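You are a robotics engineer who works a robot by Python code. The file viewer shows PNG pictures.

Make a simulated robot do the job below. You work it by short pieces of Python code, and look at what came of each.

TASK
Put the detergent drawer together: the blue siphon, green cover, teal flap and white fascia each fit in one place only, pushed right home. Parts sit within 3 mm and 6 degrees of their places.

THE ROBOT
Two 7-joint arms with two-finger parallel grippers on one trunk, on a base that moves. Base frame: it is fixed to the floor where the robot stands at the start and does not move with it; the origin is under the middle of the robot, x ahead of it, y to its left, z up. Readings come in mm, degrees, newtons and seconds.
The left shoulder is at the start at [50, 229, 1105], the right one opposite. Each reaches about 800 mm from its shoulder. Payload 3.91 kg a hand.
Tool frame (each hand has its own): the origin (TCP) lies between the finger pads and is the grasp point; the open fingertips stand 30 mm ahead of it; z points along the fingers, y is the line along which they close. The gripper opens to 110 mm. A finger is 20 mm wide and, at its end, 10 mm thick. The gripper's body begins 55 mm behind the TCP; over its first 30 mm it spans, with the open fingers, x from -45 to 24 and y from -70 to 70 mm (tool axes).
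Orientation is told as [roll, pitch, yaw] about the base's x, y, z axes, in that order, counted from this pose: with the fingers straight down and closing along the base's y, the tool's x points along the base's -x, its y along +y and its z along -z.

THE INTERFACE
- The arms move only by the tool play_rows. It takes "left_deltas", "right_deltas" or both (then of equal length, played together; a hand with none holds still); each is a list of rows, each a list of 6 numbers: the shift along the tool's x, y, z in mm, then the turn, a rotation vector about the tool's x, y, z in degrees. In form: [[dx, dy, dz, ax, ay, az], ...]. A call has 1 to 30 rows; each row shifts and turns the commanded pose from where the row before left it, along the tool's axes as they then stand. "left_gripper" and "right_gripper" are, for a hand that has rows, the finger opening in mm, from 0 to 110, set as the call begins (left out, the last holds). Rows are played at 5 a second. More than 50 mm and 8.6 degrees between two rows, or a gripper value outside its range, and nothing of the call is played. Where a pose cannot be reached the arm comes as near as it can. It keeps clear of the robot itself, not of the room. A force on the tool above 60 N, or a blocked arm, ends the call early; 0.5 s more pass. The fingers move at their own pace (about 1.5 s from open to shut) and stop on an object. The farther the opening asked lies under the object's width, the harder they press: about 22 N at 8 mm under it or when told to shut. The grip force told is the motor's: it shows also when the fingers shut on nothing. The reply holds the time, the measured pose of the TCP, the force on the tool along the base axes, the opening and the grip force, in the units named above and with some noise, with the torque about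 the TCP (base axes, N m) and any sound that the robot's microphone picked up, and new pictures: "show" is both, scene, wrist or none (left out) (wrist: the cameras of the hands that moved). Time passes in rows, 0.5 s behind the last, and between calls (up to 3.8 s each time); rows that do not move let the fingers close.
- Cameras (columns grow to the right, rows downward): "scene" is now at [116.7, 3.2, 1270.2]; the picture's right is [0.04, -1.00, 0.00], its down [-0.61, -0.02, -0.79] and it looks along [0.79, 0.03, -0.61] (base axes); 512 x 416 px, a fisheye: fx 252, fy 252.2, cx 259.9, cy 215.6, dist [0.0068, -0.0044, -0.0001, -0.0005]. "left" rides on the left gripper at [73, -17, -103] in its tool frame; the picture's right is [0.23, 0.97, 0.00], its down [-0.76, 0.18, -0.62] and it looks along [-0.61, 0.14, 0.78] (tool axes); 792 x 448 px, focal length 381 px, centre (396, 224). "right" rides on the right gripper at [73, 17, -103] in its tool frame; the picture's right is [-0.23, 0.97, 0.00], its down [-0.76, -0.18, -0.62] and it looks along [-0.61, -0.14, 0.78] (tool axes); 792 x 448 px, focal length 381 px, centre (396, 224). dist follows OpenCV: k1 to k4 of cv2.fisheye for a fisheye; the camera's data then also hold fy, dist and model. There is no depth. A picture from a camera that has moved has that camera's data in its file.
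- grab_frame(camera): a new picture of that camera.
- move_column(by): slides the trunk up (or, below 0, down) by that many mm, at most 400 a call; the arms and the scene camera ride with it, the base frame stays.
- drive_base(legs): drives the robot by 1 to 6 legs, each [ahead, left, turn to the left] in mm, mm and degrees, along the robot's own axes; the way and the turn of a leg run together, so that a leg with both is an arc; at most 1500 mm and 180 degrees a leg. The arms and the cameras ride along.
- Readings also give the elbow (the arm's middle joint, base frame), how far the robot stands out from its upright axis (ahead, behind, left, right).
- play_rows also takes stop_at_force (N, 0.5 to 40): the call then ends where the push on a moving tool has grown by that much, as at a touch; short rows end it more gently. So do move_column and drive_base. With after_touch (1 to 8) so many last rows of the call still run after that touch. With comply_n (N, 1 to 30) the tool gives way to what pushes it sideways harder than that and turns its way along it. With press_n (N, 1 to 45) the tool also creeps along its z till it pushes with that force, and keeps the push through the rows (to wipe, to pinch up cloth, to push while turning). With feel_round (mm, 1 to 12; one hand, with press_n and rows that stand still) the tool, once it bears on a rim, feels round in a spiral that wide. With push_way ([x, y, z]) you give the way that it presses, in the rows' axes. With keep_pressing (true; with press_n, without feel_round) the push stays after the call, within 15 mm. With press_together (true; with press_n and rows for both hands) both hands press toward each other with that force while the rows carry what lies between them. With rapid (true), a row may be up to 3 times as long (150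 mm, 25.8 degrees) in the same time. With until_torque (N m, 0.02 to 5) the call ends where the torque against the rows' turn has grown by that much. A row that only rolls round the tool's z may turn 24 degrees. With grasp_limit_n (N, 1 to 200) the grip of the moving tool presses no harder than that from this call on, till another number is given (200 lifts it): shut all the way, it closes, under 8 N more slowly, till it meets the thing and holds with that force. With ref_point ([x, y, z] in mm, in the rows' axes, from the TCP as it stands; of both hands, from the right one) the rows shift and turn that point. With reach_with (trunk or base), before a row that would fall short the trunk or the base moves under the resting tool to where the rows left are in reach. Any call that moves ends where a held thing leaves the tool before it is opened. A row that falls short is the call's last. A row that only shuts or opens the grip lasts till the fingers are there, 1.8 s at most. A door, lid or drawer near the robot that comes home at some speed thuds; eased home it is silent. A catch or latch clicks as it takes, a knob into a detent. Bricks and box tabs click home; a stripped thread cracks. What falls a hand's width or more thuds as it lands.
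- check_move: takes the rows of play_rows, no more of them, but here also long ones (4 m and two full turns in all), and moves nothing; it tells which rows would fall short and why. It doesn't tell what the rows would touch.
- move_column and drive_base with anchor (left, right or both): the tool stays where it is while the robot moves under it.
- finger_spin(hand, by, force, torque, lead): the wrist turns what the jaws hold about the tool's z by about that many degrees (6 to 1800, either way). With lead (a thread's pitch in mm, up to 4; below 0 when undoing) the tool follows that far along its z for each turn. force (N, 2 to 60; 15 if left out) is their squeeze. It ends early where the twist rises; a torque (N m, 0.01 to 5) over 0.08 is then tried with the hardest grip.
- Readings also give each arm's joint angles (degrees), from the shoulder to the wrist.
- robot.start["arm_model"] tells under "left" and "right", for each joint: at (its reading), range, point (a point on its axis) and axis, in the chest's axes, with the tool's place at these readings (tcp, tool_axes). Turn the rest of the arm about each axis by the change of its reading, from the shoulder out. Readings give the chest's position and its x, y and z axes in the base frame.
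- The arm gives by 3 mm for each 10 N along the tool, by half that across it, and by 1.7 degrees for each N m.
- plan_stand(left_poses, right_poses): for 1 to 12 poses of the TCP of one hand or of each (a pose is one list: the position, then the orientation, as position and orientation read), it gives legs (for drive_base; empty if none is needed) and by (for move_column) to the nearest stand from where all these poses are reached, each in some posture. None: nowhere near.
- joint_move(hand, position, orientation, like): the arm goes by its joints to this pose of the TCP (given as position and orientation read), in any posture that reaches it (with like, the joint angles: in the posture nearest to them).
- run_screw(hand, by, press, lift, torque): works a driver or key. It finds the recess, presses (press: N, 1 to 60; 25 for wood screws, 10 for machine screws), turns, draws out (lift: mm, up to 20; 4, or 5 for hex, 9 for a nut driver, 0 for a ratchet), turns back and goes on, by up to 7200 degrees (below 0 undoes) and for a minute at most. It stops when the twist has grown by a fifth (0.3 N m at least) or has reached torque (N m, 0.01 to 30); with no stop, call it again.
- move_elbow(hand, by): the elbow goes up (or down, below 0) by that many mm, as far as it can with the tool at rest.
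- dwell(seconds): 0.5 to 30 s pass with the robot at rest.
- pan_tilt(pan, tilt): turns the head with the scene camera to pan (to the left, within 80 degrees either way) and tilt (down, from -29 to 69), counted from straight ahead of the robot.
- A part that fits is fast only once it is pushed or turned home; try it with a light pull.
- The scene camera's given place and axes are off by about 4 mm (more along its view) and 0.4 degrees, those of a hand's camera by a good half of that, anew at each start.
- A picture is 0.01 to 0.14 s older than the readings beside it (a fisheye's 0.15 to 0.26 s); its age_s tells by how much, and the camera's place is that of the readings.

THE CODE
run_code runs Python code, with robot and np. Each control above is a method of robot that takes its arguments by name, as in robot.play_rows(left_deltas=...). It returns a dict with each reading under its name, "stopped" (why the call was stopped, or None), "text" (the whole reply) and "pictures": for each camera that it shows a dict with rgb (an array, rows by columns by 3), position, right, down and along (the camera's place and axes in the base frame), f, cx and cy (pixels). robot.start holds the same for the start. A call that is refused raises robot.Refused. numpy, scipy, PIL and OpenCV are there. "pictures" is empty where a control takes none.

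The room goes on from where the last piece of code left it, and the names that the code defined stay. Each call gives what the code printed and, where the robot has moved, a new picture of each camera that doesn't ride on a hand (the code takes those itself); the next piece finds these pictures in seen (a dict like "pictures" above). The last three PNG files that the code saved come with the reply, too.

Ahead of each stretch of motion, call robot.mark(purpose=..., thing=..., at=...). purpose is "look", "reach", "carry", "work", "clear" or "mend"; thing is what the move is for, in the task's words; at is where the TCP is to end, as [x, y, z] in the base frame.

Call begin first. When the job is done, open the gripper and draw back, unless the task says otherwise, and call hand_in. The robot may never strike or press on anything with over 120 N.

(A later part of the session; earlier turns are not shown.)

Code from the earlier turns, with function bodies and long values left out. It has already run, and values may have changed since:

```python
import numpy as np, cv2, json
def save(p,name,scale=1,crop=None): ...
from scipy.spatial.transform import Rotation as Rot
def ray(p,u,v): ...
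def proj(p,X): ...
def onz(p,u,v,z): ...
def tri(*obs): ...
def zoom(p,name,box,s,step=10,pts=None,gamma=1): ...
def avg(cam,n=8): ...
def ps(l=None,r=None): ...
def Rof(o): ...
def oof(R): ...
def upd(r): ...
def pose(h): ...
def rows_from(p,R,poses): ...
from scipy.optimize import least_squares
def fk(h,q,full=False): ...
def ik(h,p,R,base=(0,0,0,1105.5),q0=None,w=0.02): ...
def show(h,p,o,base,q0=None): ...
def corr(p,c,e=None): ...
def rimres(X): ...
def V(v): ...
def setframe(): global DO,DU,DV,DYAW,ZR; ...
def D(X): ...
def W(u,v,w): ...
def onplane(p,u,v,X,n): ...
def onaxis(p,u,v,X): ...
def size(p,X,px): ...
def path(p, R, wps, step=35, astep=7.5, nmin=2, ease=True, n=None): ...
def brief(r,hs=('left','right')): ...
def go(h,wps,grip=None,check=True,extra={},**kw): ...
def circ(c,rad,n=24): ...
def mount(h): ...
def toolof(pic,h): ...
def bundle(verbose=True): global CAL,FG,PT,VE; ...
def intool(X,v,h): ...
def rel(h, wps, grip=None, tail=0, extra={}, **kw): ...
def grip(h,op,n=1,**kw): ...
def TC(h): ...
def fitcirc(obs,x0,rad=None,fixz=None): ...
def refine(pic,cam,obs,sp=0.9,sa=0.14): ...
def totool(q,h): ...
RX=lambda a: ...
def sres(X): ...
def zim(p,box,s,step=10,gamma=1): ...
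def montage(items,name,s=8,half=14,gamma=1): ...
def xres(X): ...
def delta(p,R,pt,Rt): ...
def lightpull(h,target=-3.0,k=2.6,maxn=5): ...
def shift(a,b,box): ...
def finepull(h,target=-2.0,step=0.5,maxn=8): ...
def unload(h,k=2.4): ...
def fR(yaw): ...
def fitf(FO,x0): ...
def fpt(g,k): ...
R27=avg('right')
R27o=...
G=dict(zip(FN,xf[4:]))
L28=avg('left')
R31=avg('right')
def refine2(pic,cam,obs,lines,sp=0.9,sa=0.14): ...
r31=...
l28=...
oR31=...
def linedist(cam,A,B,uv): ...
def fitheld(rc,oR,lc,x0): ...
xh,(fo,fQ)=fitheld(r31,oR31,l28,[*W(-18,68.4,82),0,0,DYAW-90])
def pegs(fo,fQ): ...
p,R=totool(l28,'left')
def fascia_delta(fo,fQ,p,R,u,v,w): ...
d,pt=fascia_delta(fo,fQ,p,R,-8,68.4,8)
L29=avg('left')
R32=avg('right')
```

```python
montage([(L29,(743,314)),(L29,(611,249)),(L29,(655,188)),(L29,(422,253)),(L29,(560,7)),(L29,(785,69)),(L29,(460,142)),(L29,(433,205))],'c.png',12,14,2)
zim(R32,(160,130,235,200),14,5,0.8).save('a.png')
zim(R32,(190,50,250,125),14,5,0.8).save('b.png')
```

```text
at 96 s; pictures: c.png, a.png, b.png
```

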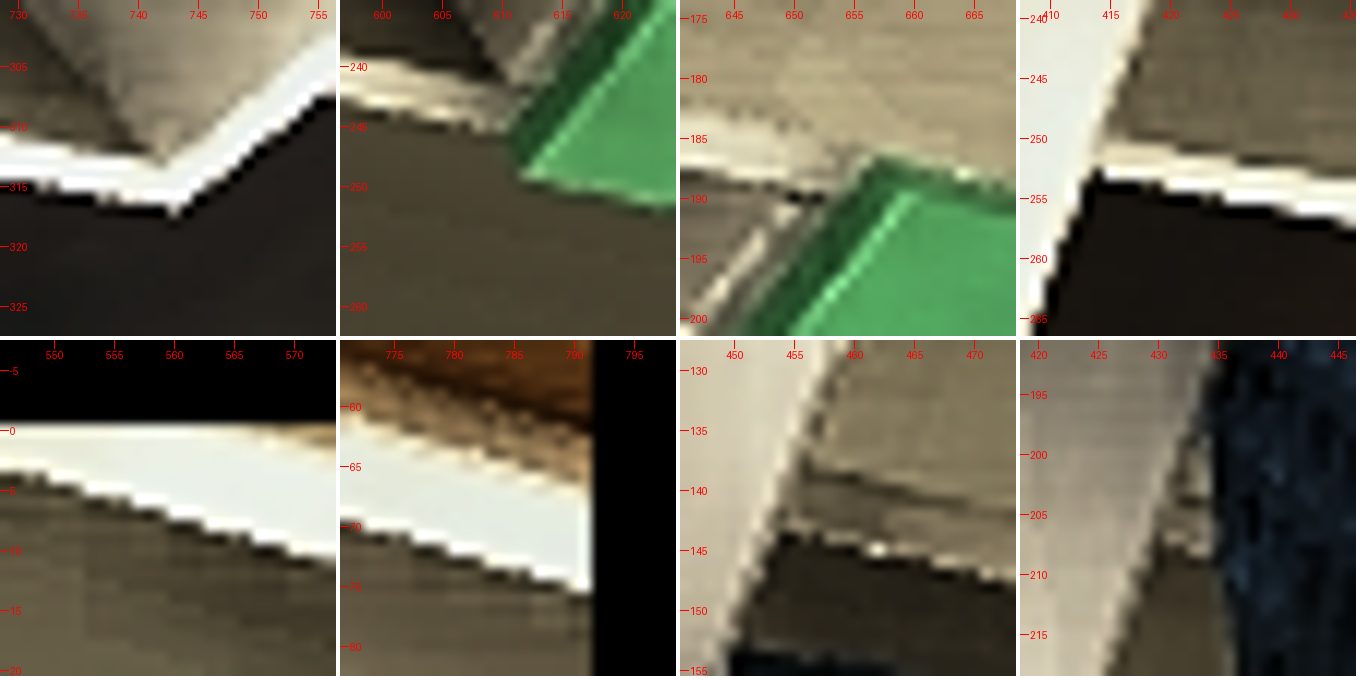

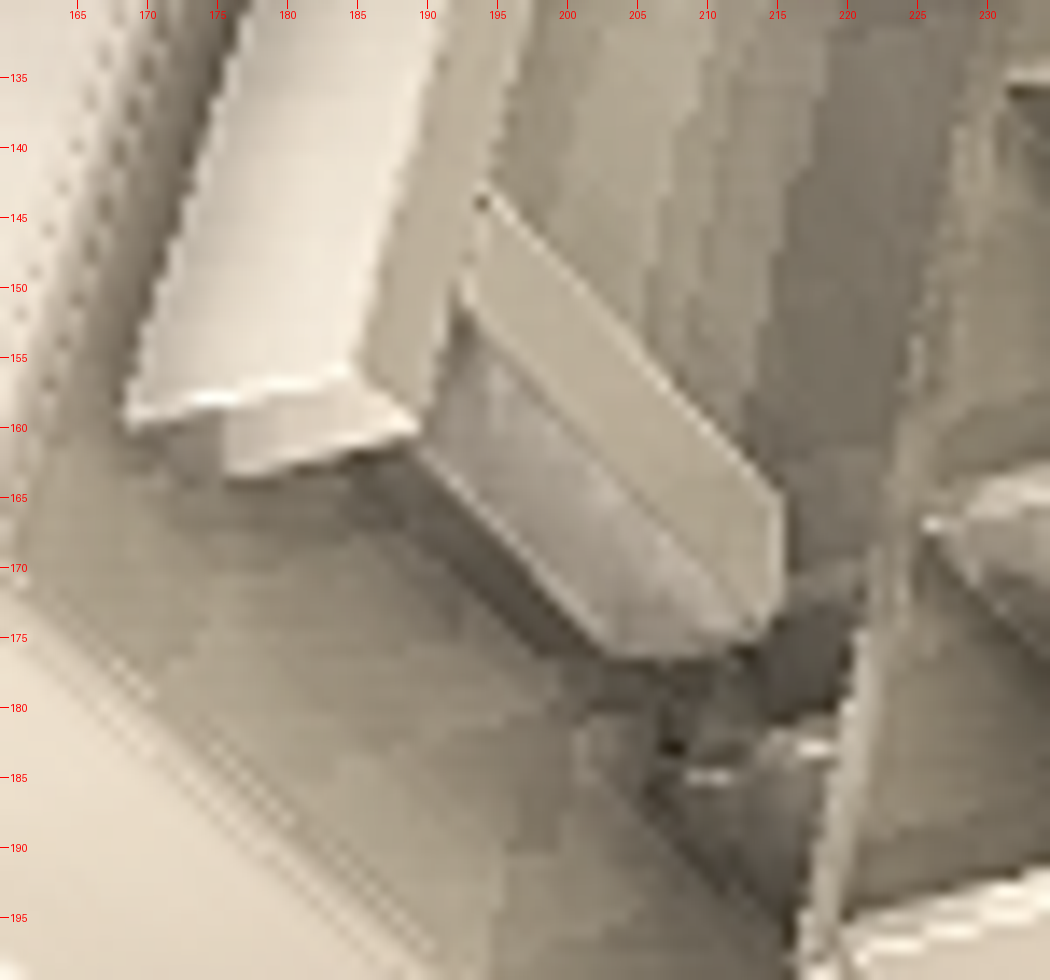

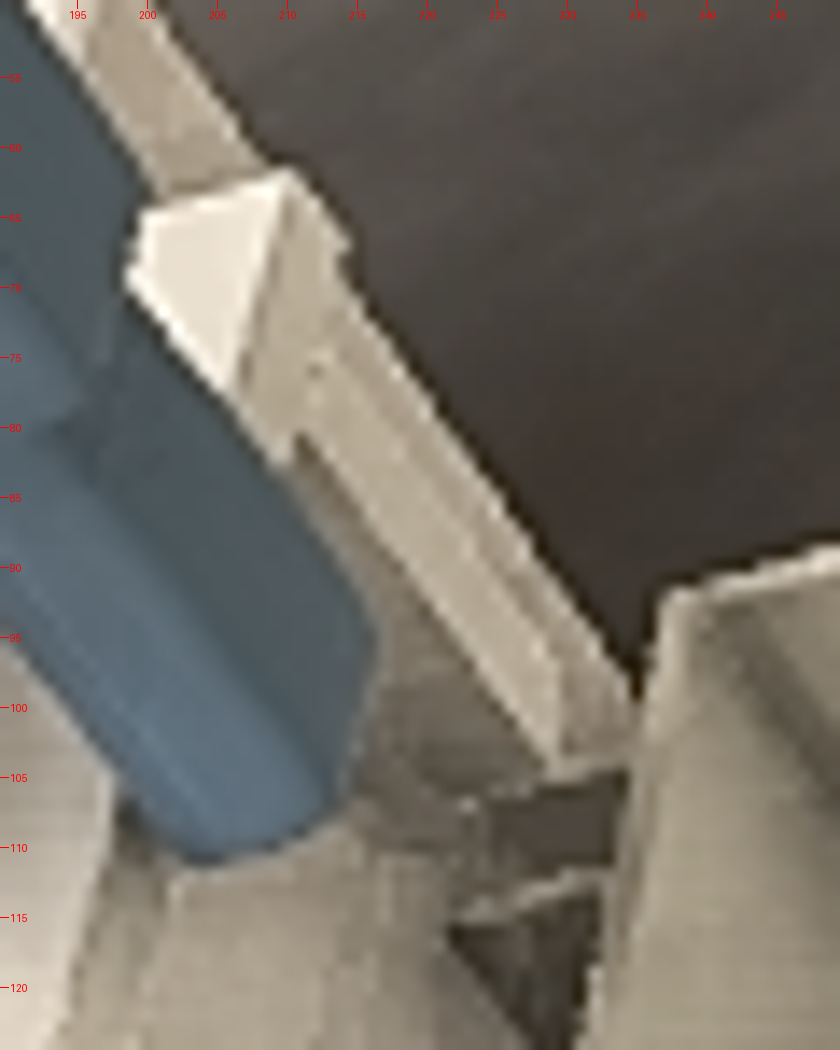

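```python
print(shift(R31,R32,(440,20,520,140)),shift(R31,R32,(250,70,340,150)))
r32=refine(R32,'right',[('FL',(237.9,92.7)),('F2',(229.7,136.3)),('F1',(223.8,166.8)),('FR',(217.9,197.5)),('BL',(469.1,28.7)),('BR',(510.4,126))])
l29=refine2(L29,'left',[('BR',(742.6,315.2)),(W(117.1,32.6,2.4),(611.3,249.2)),(W(117.1,74.2,2.4),(659.3,189.3))],[((422,253),1,0),((476.2,10),0,0),((570,5.6),1,137.1),((785,69.3),1,137.1),((462,142.3),1,72.8)])
oR32=dict(PLti=(157.5,171),PLto=(132,176),PLbi=(220.5,225),PLbo=(199,230.7),ELft=(184.6,156),ELfb=(189.3,160.2),ELbt=(168.3,159.6),GLro=(192.3,151),GLri=(194.3,142.7),GLto=(213,173.5),GLti=(215.3,165.3),GLtk=(202.3,176),ERft=(210,61.7),ERfb=(214.5,67),PRti=(196.3,46),GRri=(210.8,80.3),GRro=(212.7,74),GRti=(228.7,103.3),GRto=(229.5,97))
xh,(fo,fQ)=fitheld(r32,oR32,l29,[*W(-18,68.4,44),0,0,DYAW-90]);print(xh.round(2),DYAW-90)
pegs(fo,fQ)
p,R=totool(l29,'left');print(p,oof(R),'fascia in tool',(R.T@(fo-p)).round(1),(R.T@fQ).round(3))
```

```text
[-0.15 -0.15] [ 0.2  -0.19]
refine [-0.19 -0.5   1.13 -0.03  0.01  0.06] 0.25
refine [ 0.74 -0.23  0.52  0.02 -0.04 -0.08] [ 0.1  0.4  0.  -1.1 -0.9 -0.7  0.6 -1.5 -0.8 -0.3  1.2]
[('PLti', [1.4, 0.3]), ('PLto', [0.3, 2.4]), ('ELbt', [-0.8, 1.1]), ('PRti', [2.0, 2.0])] [ 0.6 -0.3  0.3]
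[ 6.1152e+02 -3.2750e+01  8.8054e+02  1.8000e-01 -4.8000e-01 -8.7380e+01] -87.35492938377584
right peg tip [-6.  23.2  9.1] root [-6.3 23.2 36.4] panel foot [-15.   23.3 -28.4]
left peg tip [ -6.  113.3   9.3] root [ -6.2 113.2  36.6] panel foot [-15.  113.4 -28.1]
[608.15334337 -28.07666726 900.07879073] [ -1.15874058   0.34072363 -87.13547647] fascia in tool [-5.   3.5 19.4] [[-1.    -0.004  0.003]
 [-0.004  1.    -0.029]
 [-0.003 -0.029 -1.   ]]
at 96 s; pictures: none, as the robot has not moved
```

```python
d,pt=fascia_delta(fo,fQ,p,R,-6.6,68.4,5);print(d)
robot.mark(purpose='work',thing='white fascia',at=(pt-[0,0,32.3]).round(1).tolist())
R1_=R@Rot.from_rotvec(d[1],degrees=True).as_matrix();dn=R1_.T@np.array([0,0,-1.])
rows=[list(d[0]/2)+list(d[1]/2)]*2+[list(dn*2.5)+[0,0,0]]*4+[list(dn*3.5)+[0,0,0]]*5+[list(dn*1.5)+[0,0,0]]*11
r=upd(robot.play_rows(left_deltas=[[float(x) for x in a] for a in rows],stop_at_force=12));brief(r,['left'])
L30=avg('left');R33=avg('right')
zim(R33,(140,50,270,260),5,10,1.1).save('a.png');save(L30,'b.png',1.6)
```

```text
(array([ 0.26541096, -0.02510571,  4.10174445]), array([ 0.48658559, -0.15406694, -0.02068363]))
t 99.9 stopped stopped in row 18 (left hand): the force on the tool changed by as much as was asked; the commanded pose now lies on the row's line, as far along as the tool got
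left [607.3, -26.3, 866.2] [-1.1, 0.0, -87.2] F [-2.2, 1.4, 0.3] T [0.0, -0.38, -0.04] open 36.2 22.1 q [  81.    9.  -94.  121.  -99.   90. -154.]
  > left joints allow a turn about the tool's z of: [10.0, -330.0]
  > heard: snap
  > stopped in row 18 (left hand): the force on the tool changed by as much as was asked; the commanded pose now lies on the row's line, as far along as the tool got
at 100 s; pictures: scene, a.png, b.png
```

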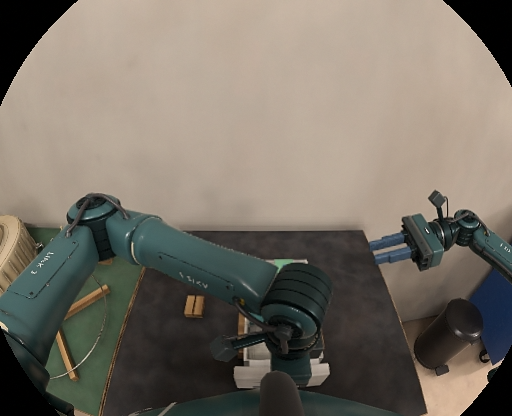

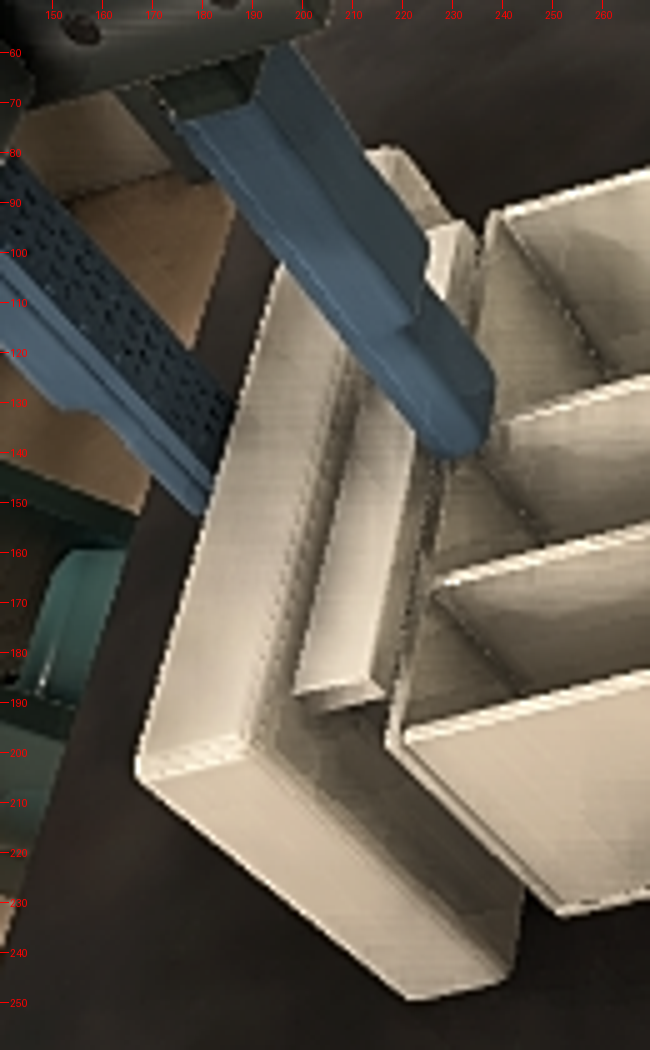

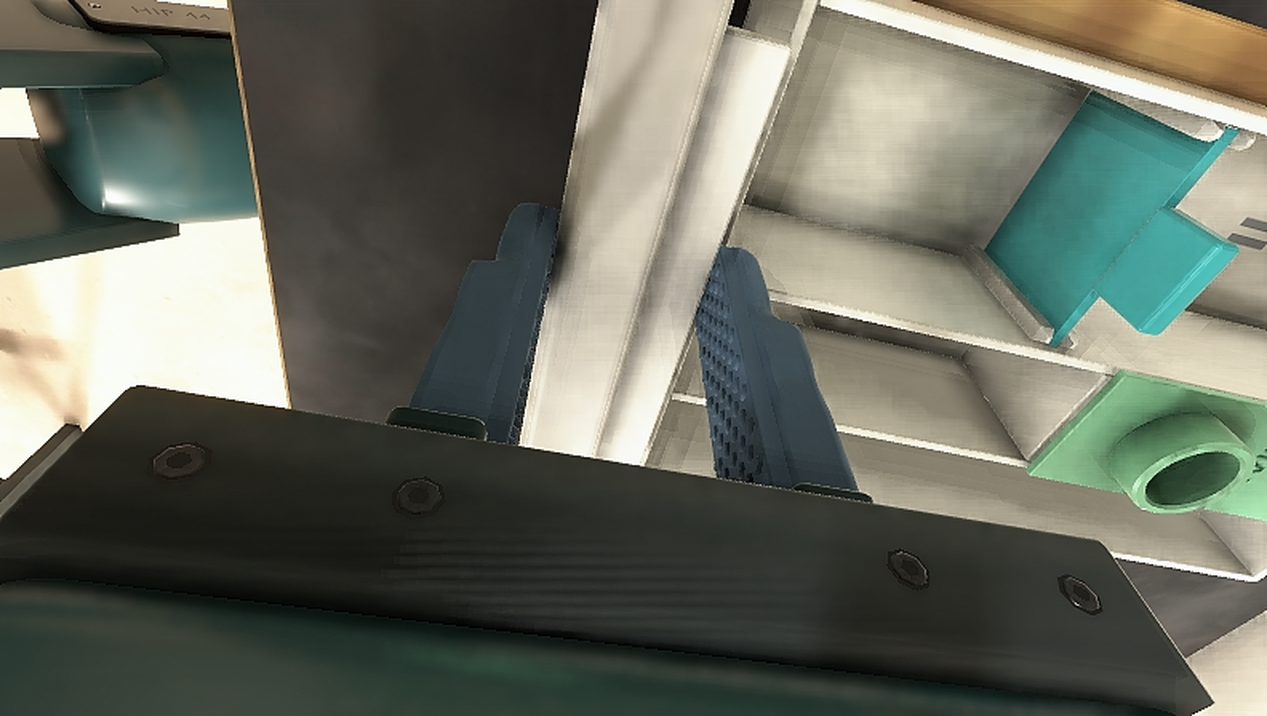

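```python
zim(R33,(160,165,260,255),11,5,1.0).save('a.png')
zim(R33,(200,70,260,130),14,5,1.0).save('b.png')
montage([(L30,(493,29)),(L30,(402,289)),(L30,(643,294)),(L30,(700,232)),(L30,(510,4)),(L30,(420,247)),(L30,(783,361)),(L30,(785,73))],'c.png',12,14,2)
print(shift(R31,R33,(440,20,520,140)),shift(R31,R33,(250,70,340,150)))
```

```text
[0.03 0.04] [0.27 0.  ]
at 100 s; pictures: a.png, b.png, c.png
```

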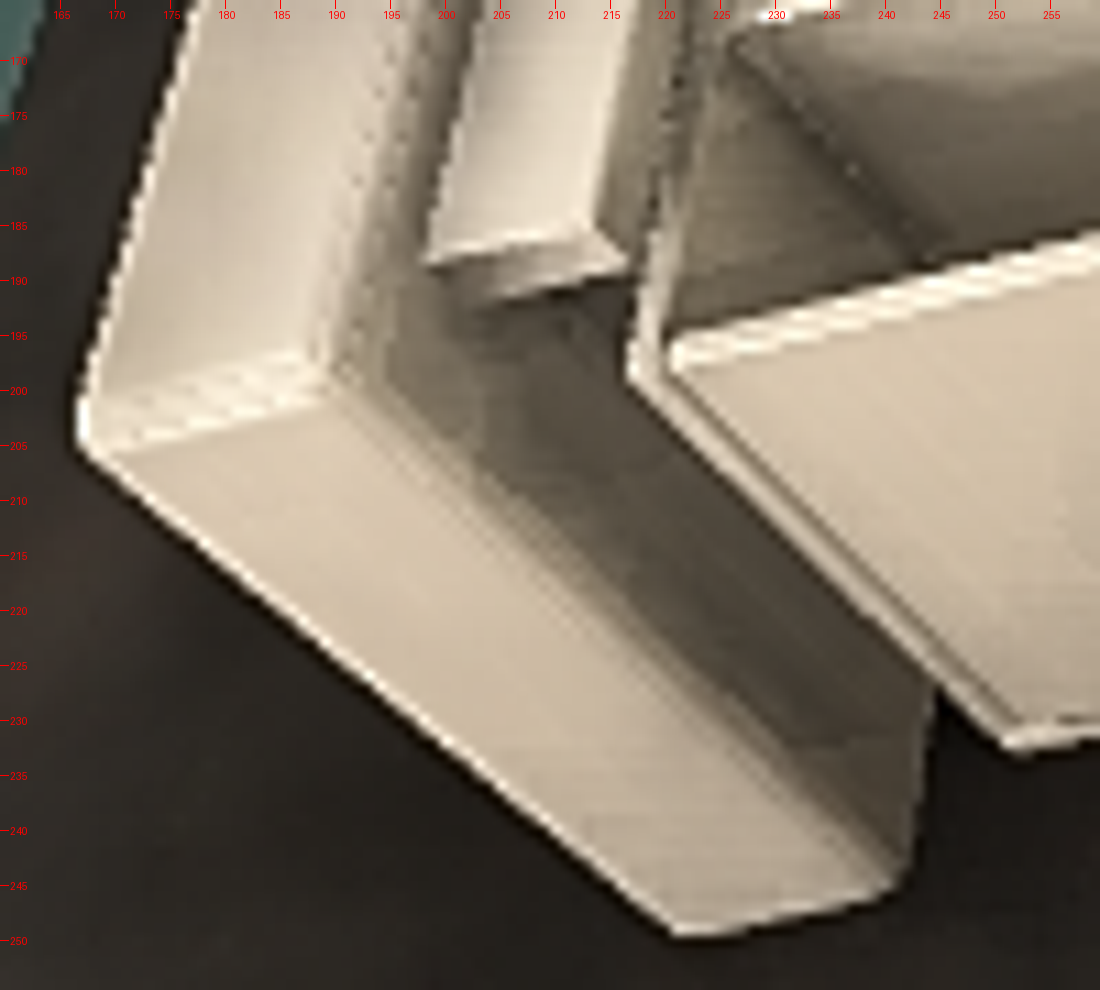

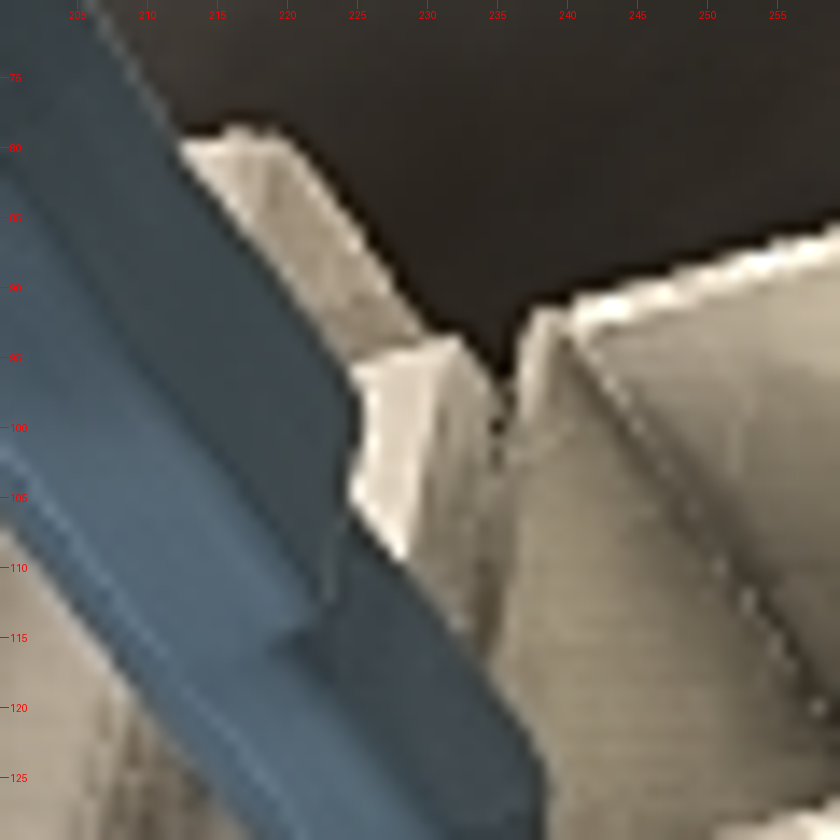

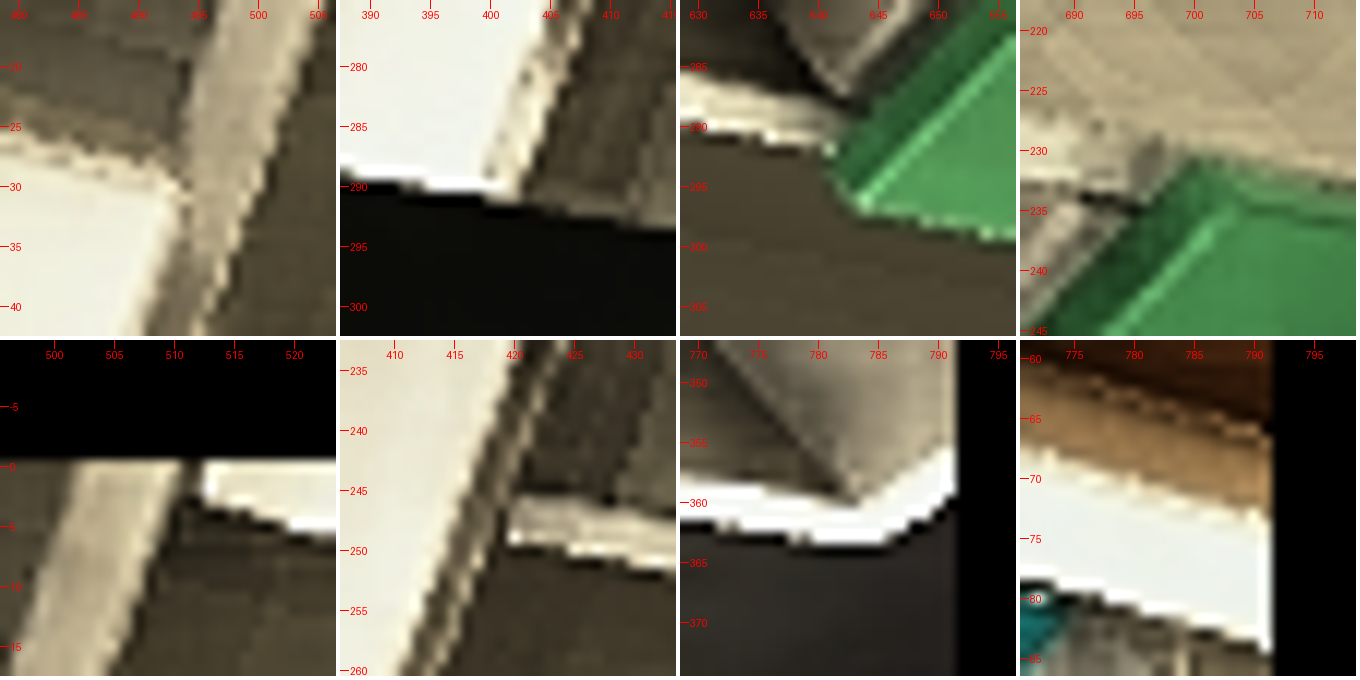

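```python
r33=refine(R33,'right',[('FL',(238.1,92.7)),('F2',(229.9,136.3)),('F1',(224,166.8)),('FR',(218.1,197.5)),('BL',(469.1,28.7)),('BR',(510.4,126))])
oR33=dict(ELft=(213.3,185.2),ELfb=(216.7,188.5),ELbt=(198,188.3),PLti=(188.7,198.5),PLto=(165.7,203),PLbi=(241.7,245),PLbo=(221.5,250),ERft=(232,93.3),ERfb=(235.3,98))
def fitseat(rc,oR):
    def mk(x): return W(x[0],68.4,x[1]),Rot.from_rotvec([x[2],x[3],0],degrees=True).as_matrix()@fR(DYAW-90)
    def f(x):
        o,Q=mk(x);e=proj(rc,[o+Q@fpt(G,k) for k in oR])-np.array(list(oR.values()));return (e*np.array([[.5] if k[0]=='P' else [1] for k in oR])).ravel()
    s=least_squares(f,[-16,9,0,0],loss='soft_l1');print(s.x.round(2),np.abs(s.fun).max().round(1));return mk(s.x)
pegs(*fitseat(r33,oR33))
robot.mark(purpose='work',thing='white fascia',at=[607.3,-26.5,866.2])
r=finepull('left',target=-2.2,step=0.5,maxn=6);print(r['left_torque'])
```

```text
refine [-0.1  -0.39  0.95 -0.04  0.01  0.07] 0.24
[-15.83  10.59  -0.18  -0.24] 1.2
right peg tip [ -6.4  23.3 -25.3] root [-6.5 23.4  2. ] panel foot [-15.5  23.1 -62.7]
left peg tip [ -6.4 113.3 -25.6] root [ -6.5 113.4   1.7] panel foot [-15.5 113.2 -63. ]
[607.3, -26.3, 866.2] [-1.72, 2.99, 0.33] [-3.0, 4.2, 0.0] []
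[607.3, -26.3, 866.2] [-1.59, 2.61, -2.46] [-1.6, 3.7, -2.8] []
[0.0, -0.37, -0.05]
at 101 s; pictures: scene
```

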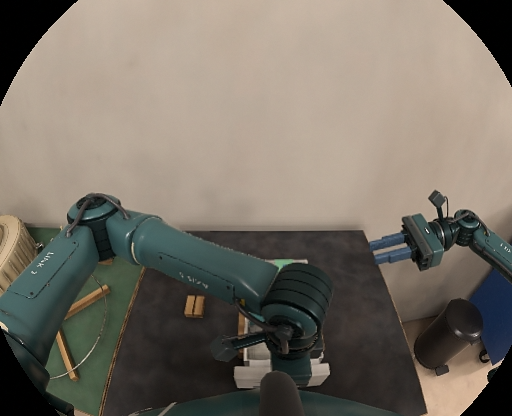

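```python
robot.mark(purpose='clear',thing='white fascia',at=[607.3,-26.5,880])
r=upd(robot.play_rows(left_deltas=[[0.]*6,[0.]*6],left_gripper=46));brief(r,['left'])
L31=avg('left');R34=avg('right')
zim(R34,(160,165,260,255),11,5,1.0).save('a.png')
zim(R34,(200,70,260,150),12,5,1.0).save('b.png')
print('drawer',shift(R33,R34,(440,20,520,140)),shift(R33,R34,(250,70,340,150)),'fascia',shift(R33,R34,(160,178,214,256)))
save(L31,'c.png',1.6)
```

```text
t 102.2 stopped None
left [607.2, -27.1, 865.5] [-2.1, 0.0, -87.2] F [-0.4, -0.4, 0.0] T [0.0, 0.0, 0.02] open 46.5 0.1 q [  81.    9.  -93.  121.  -98.   90. -155.]
  > left joints allow a turn about the tool's z of: [10.0, -330.0]
drawer [-0.19 -0.15] [-0.1  -0.11] fascia [-0.21 -0.12]
at 102 s; pictures: scene, a.png, b.png, c.png
```

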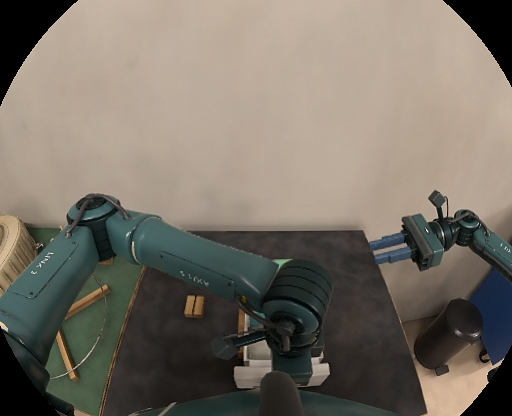

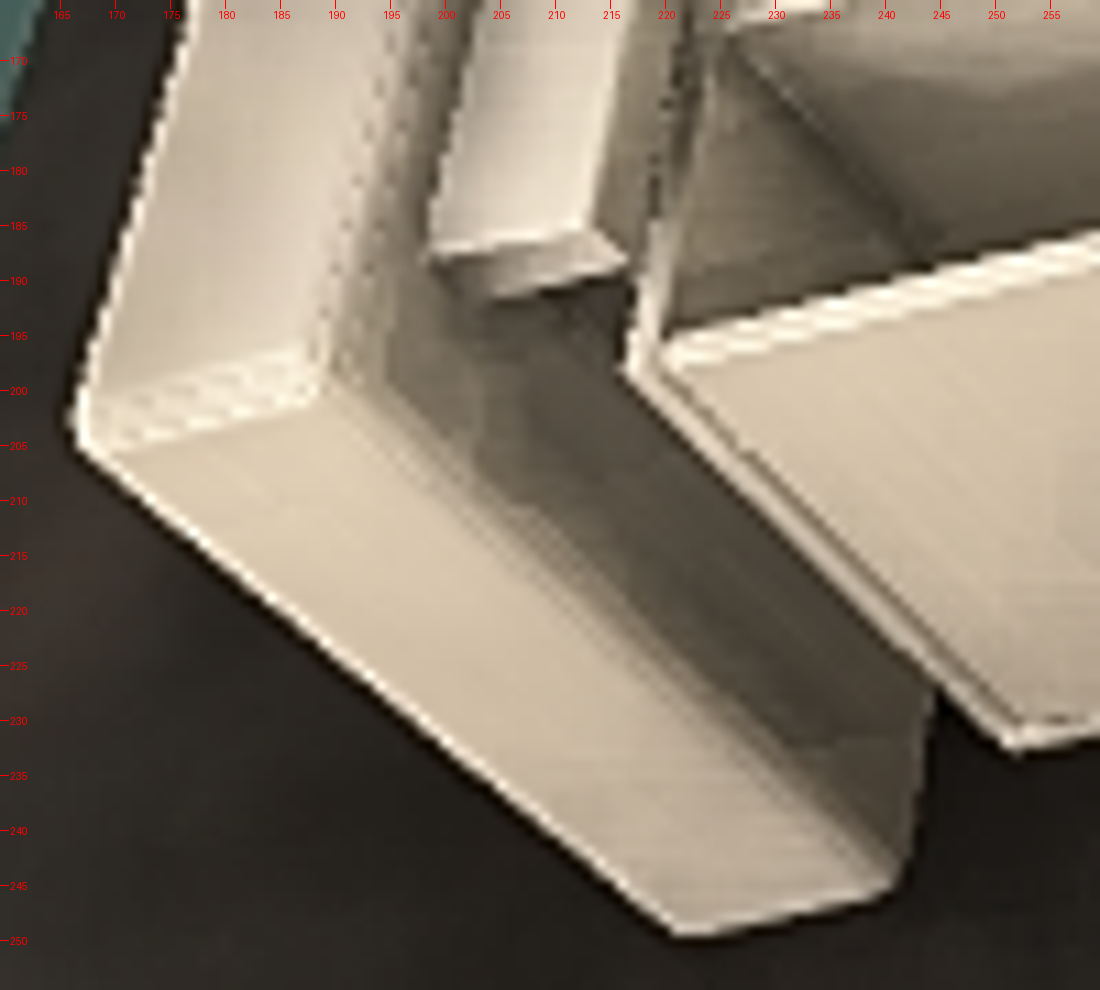

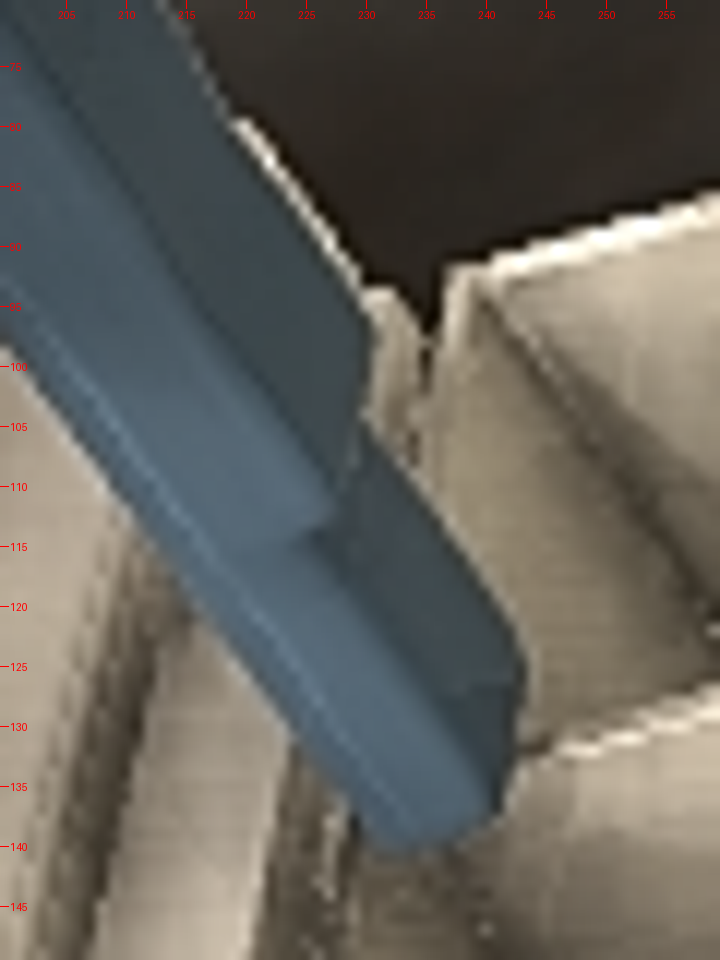

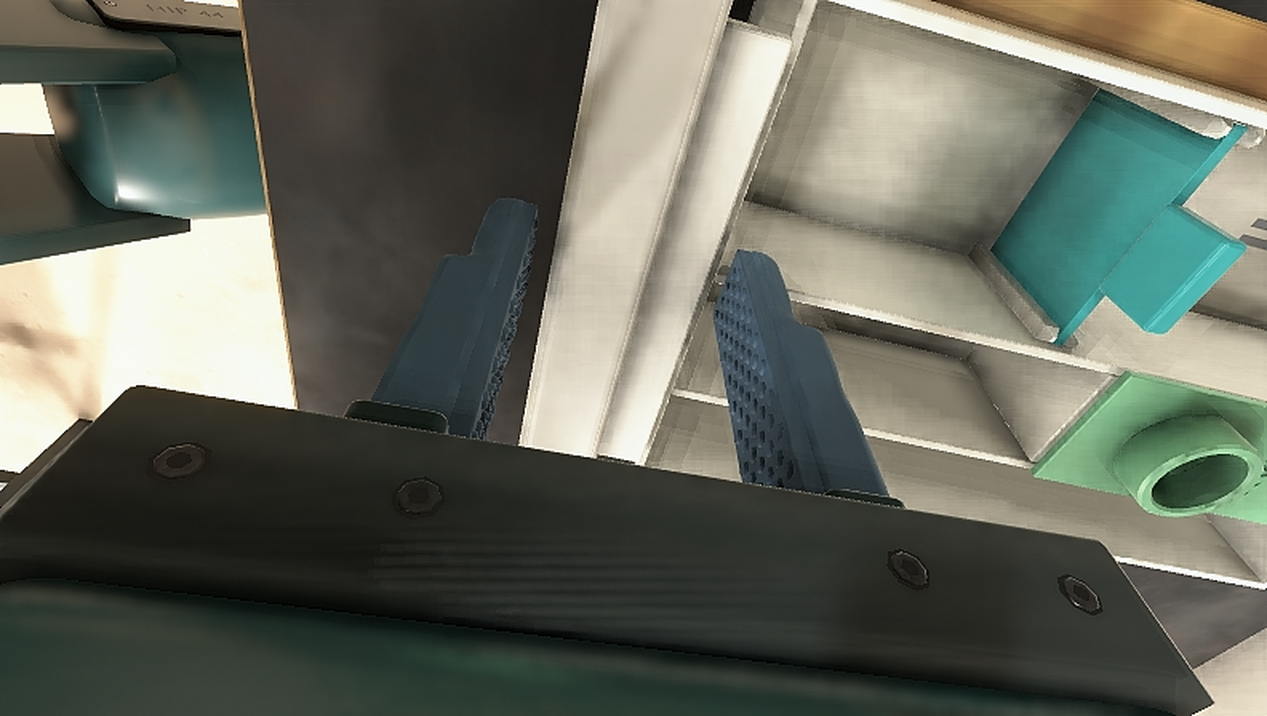

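```python
l30=refine2(L30,'left',[('BR',(784,362)),(W(117.1,32.6,2.4),(642.8,296.8)),(W(117.1,74.2,2.4),(703,234.3))],[((425,248),1,33.9),((504,8),0,0),((498.5,25),0,0),((785,77.3),1,137.1)])
X,e=tri((l30,493.7,30.3),(r33,232,93.3));print('ledge top corner',D(X),e,'ledge thickness',G['lB']-G['lT'])
print('left tool',D(totool(l30,'left')[0]))
# same corner before the push, for reference
X,e=tri((l29,495.3,31.5),(r32,210,61.7));print('before',D(X),e,D(totool(l29,'left')[0]))
# socket tops against the rim
r27=refine(R27,'right',R27o);l17=V('L17');r7=V('R7');r11=V('R11')
print('left socket outer corners',[ (D(t[0]).tolist(),t[1]) for t in [tri((l17,593,158),(r11,308.3,94.7),(V('L0'),148.3,95)),tri((l17,578.5,181),(r11,308.5,85),(V('L0'),168.7,97.5))]])
print('right socket outer corners',[ (D(t[0]).tolist(),t[1]) for t in [tri((r7,60.7,216),(V('L0'),47,76.5),(r31,208,172.5)),tri((r7,78.5,234.5),(V('L0'),26,73),(r31,205.5,186))]])
zim(R34,(205,160,235,200),25,5,0.7).save('a.png');zim(R31,(195,160,235,200),25,5,0.7).save('b.png')
```

```text
refine [ 0.98 -0.69  1.14  0.08 -0.12 -0.06] [ 0.   0.7 -0.7 -1.5 -0.3 -0.7  1.3 -1.3 -0.5 -0.7]
ledge top corner [ -2.2 128.4   6.4] [0.5, 0.5] ledge thickness 4.708916415081637
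left tool [-19.6  73.5  29.4]
before [ -1.3 127.6  42.3] [0.1, 0.1] [-18.8  73.   64.8]
refine [-0.15 -0.44  1.21 -0.03  0.02  0.06] 0.26
left socket outer corners [([-14.2, 105.9, 0.3], [0.2, 0.3, 0.1]), ([-14.7, 121.5, -0.2], [0.2, 0.4, 0.4])]
right socket outer corners [([-14.5, 31.2, 0.1], [0.3, 0.4, 0.4]), ([-14.3, 16.0, 0.1], [0.3, 0.4, 0.4])]
at 102 s; pictures: a.png, b.png
```

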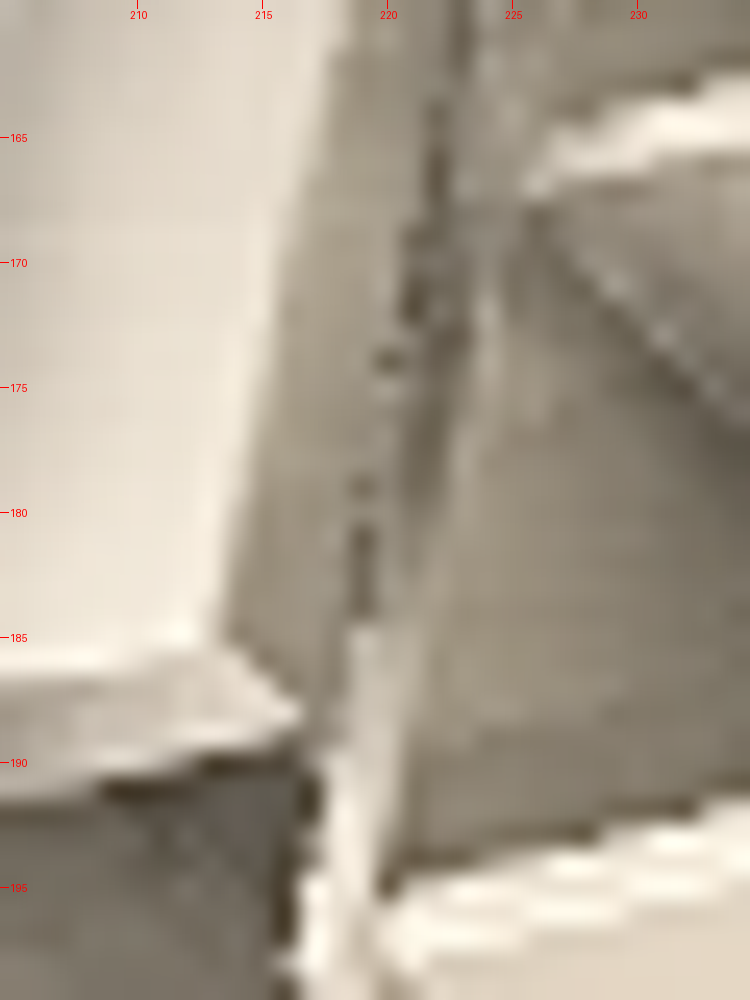

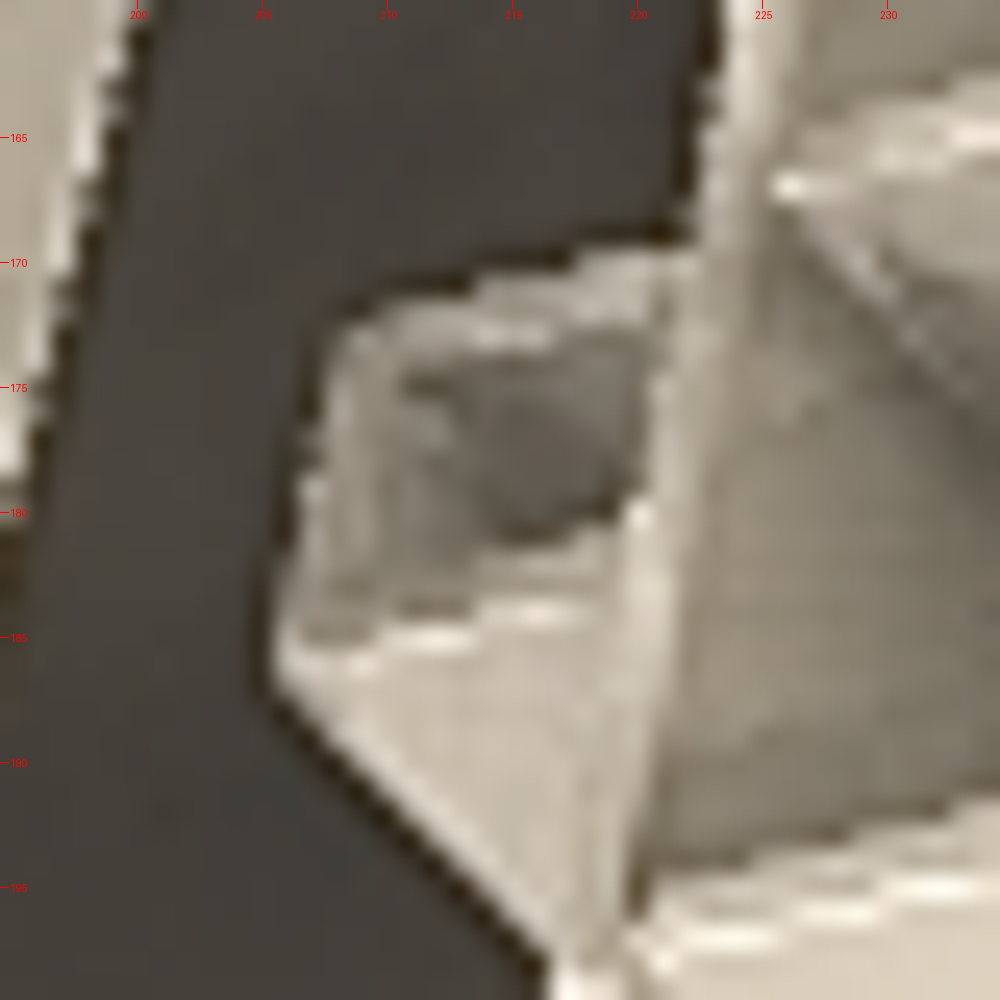

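```python
p,R=pose('left');Rl=Rof([0,0,DYAW-90])
robot.mark(purpose='work',thing='white fascia',at=(p-17*DU+[0,0,6]).round(1).tolist())
go('left',[(p+[0,0,9],Rof([-1,0,DYAW-90])),(p-9*DU+[0,0,12.5],Rl),(p-16.5*DU+[0,0,9],Rl)],step=7)
R35=avg('right',4);zim(R35,(160,60,270,220),6,10,1.0).save('a.png')
```

```text
t 103.7 stopped None
left [591.4, -27.7, 874.9] [0.3, 0.1, -87.1] F [0.6, 0.4, 0.7] T [-0.03, 0.02, -0.02] open 46.5 0.1 q [  82.    7.  -93.  124.  -99.   92. -150.]
  > left joints allow a turn about the tool's z of: [20.0, -330.0]
at 104 s; pictures: scene, a.png
```

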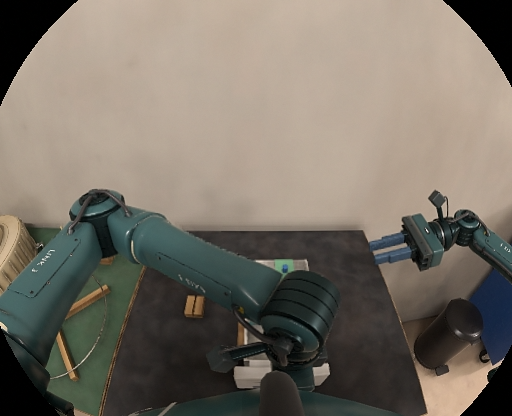

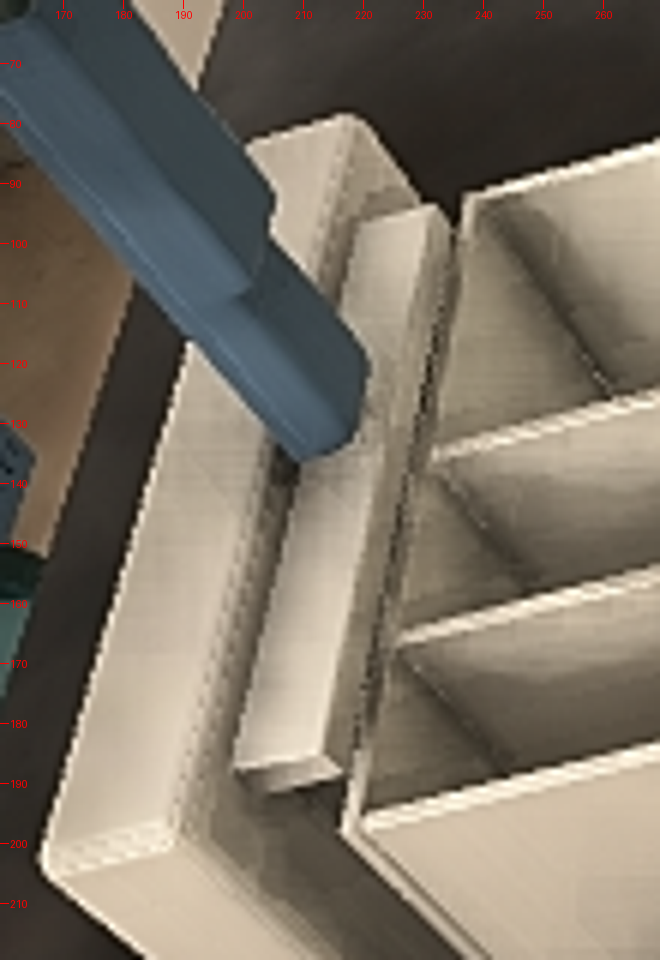

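```python
r=upd(robot.play_rows(left_deltas=[[0,0,1.5,0,0,0]]+[[0.]*6]*7,press_n=22));brief(r,['left'])
R36=avg('right',6);zim(R36,(160,60,270,220),6,10,1.0).save('a.png')
print('drawer front',shift(R35,R36,(226,150,290,240)),'fascia',shift(R35,R36,(160,178,214,256)))
```

```text
t 105.5 stopped None
left [590.4, -27.7, 870.5] [1.4, 0.0, -87.2] F [-2.7, 4.1, 24.5] T [0.12, -0.57, 0.03] open 46.0 0.2 q [  82.    7.  -94.  125. -101.   91. -149.]
  > left joints allow a turn about the tool's z of: [20.0, -330.0]
drawer front [0.64 0.29] fascia [0.71 0.29]
at 106 s; pictures: scene, a.png
```

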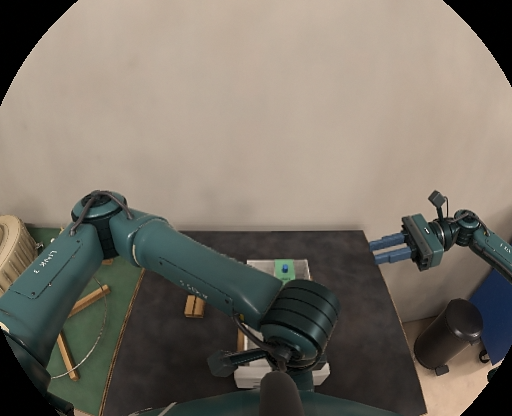

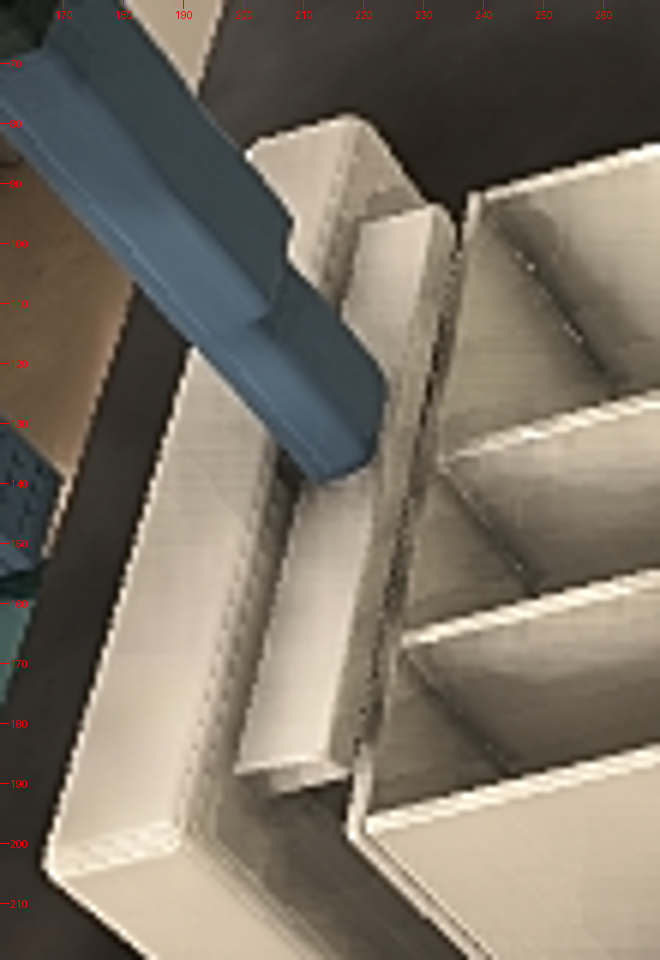

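```python
p,R=pose('left')
robot.mark(purpose='clear',thing='white fascia',at=[610,130,1000])
rows=path(p,R,[(p+[0,0,45],Rl),([597,30,975],Rof([0,0,-80])),([610,130,1008],Rof([0,0,-65]))],step=30)
print(robot.check_move(left_deltas=rows)['text'])
r=upd(robot.play_rows(left_deltas=rows,right_deltas=[[0.]*6]*len(rows),left_gripper=100,right_gripper=100));brief(r)
L32=avg('left');R37=avg('right');S5=avg('scene')
save(L32,'a.png',1.6);save(R37,'b.png',1.6);zim(S5,(170,235,350,400),6,10).save('c.png')
print('cover',shift(R27,R37,(345,60,500,125)),'drawer back',shift(R27,R37,(460,20,520,60)),'flap',shift(R27,R37,(315,58,350,108)),'fascia',shift(R34,R37,(160,178,214,256)))
```

```text
every row is in reach
t 108.0 stopped None
left [612.3, 131.1, 998.3] [-0.9, 0.5, -64.8] F [-0.2, 0.8, -0.7] T [0.04, 0.01, 0.04] open 100.4 0.1 q [  91.   42.  -70.  140.  -73.  103. -145.]
right [792.3, -227.7, 944.9] [0.4, 72.3, -89.5] F [-0.3, -0.6, -0.1] T [0.04, 0.0, 0.03] open 100.0 0.1 q [ 51.  68. -60.  95. -31.  66. -87.]
  > left joints allow a turn about the tool's z of: [30.0, -360.0]
  > right joints allow a turn about the tool's z of: [270.0, -90.0]
cover [-0.37 -0.19] drawer back [-0.36 -0.03] flap [-0.39 -0.1 ] fascia [-0.81 -0.78]
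at 108 s; pictures: scene, a.png, b.png, c.png
```

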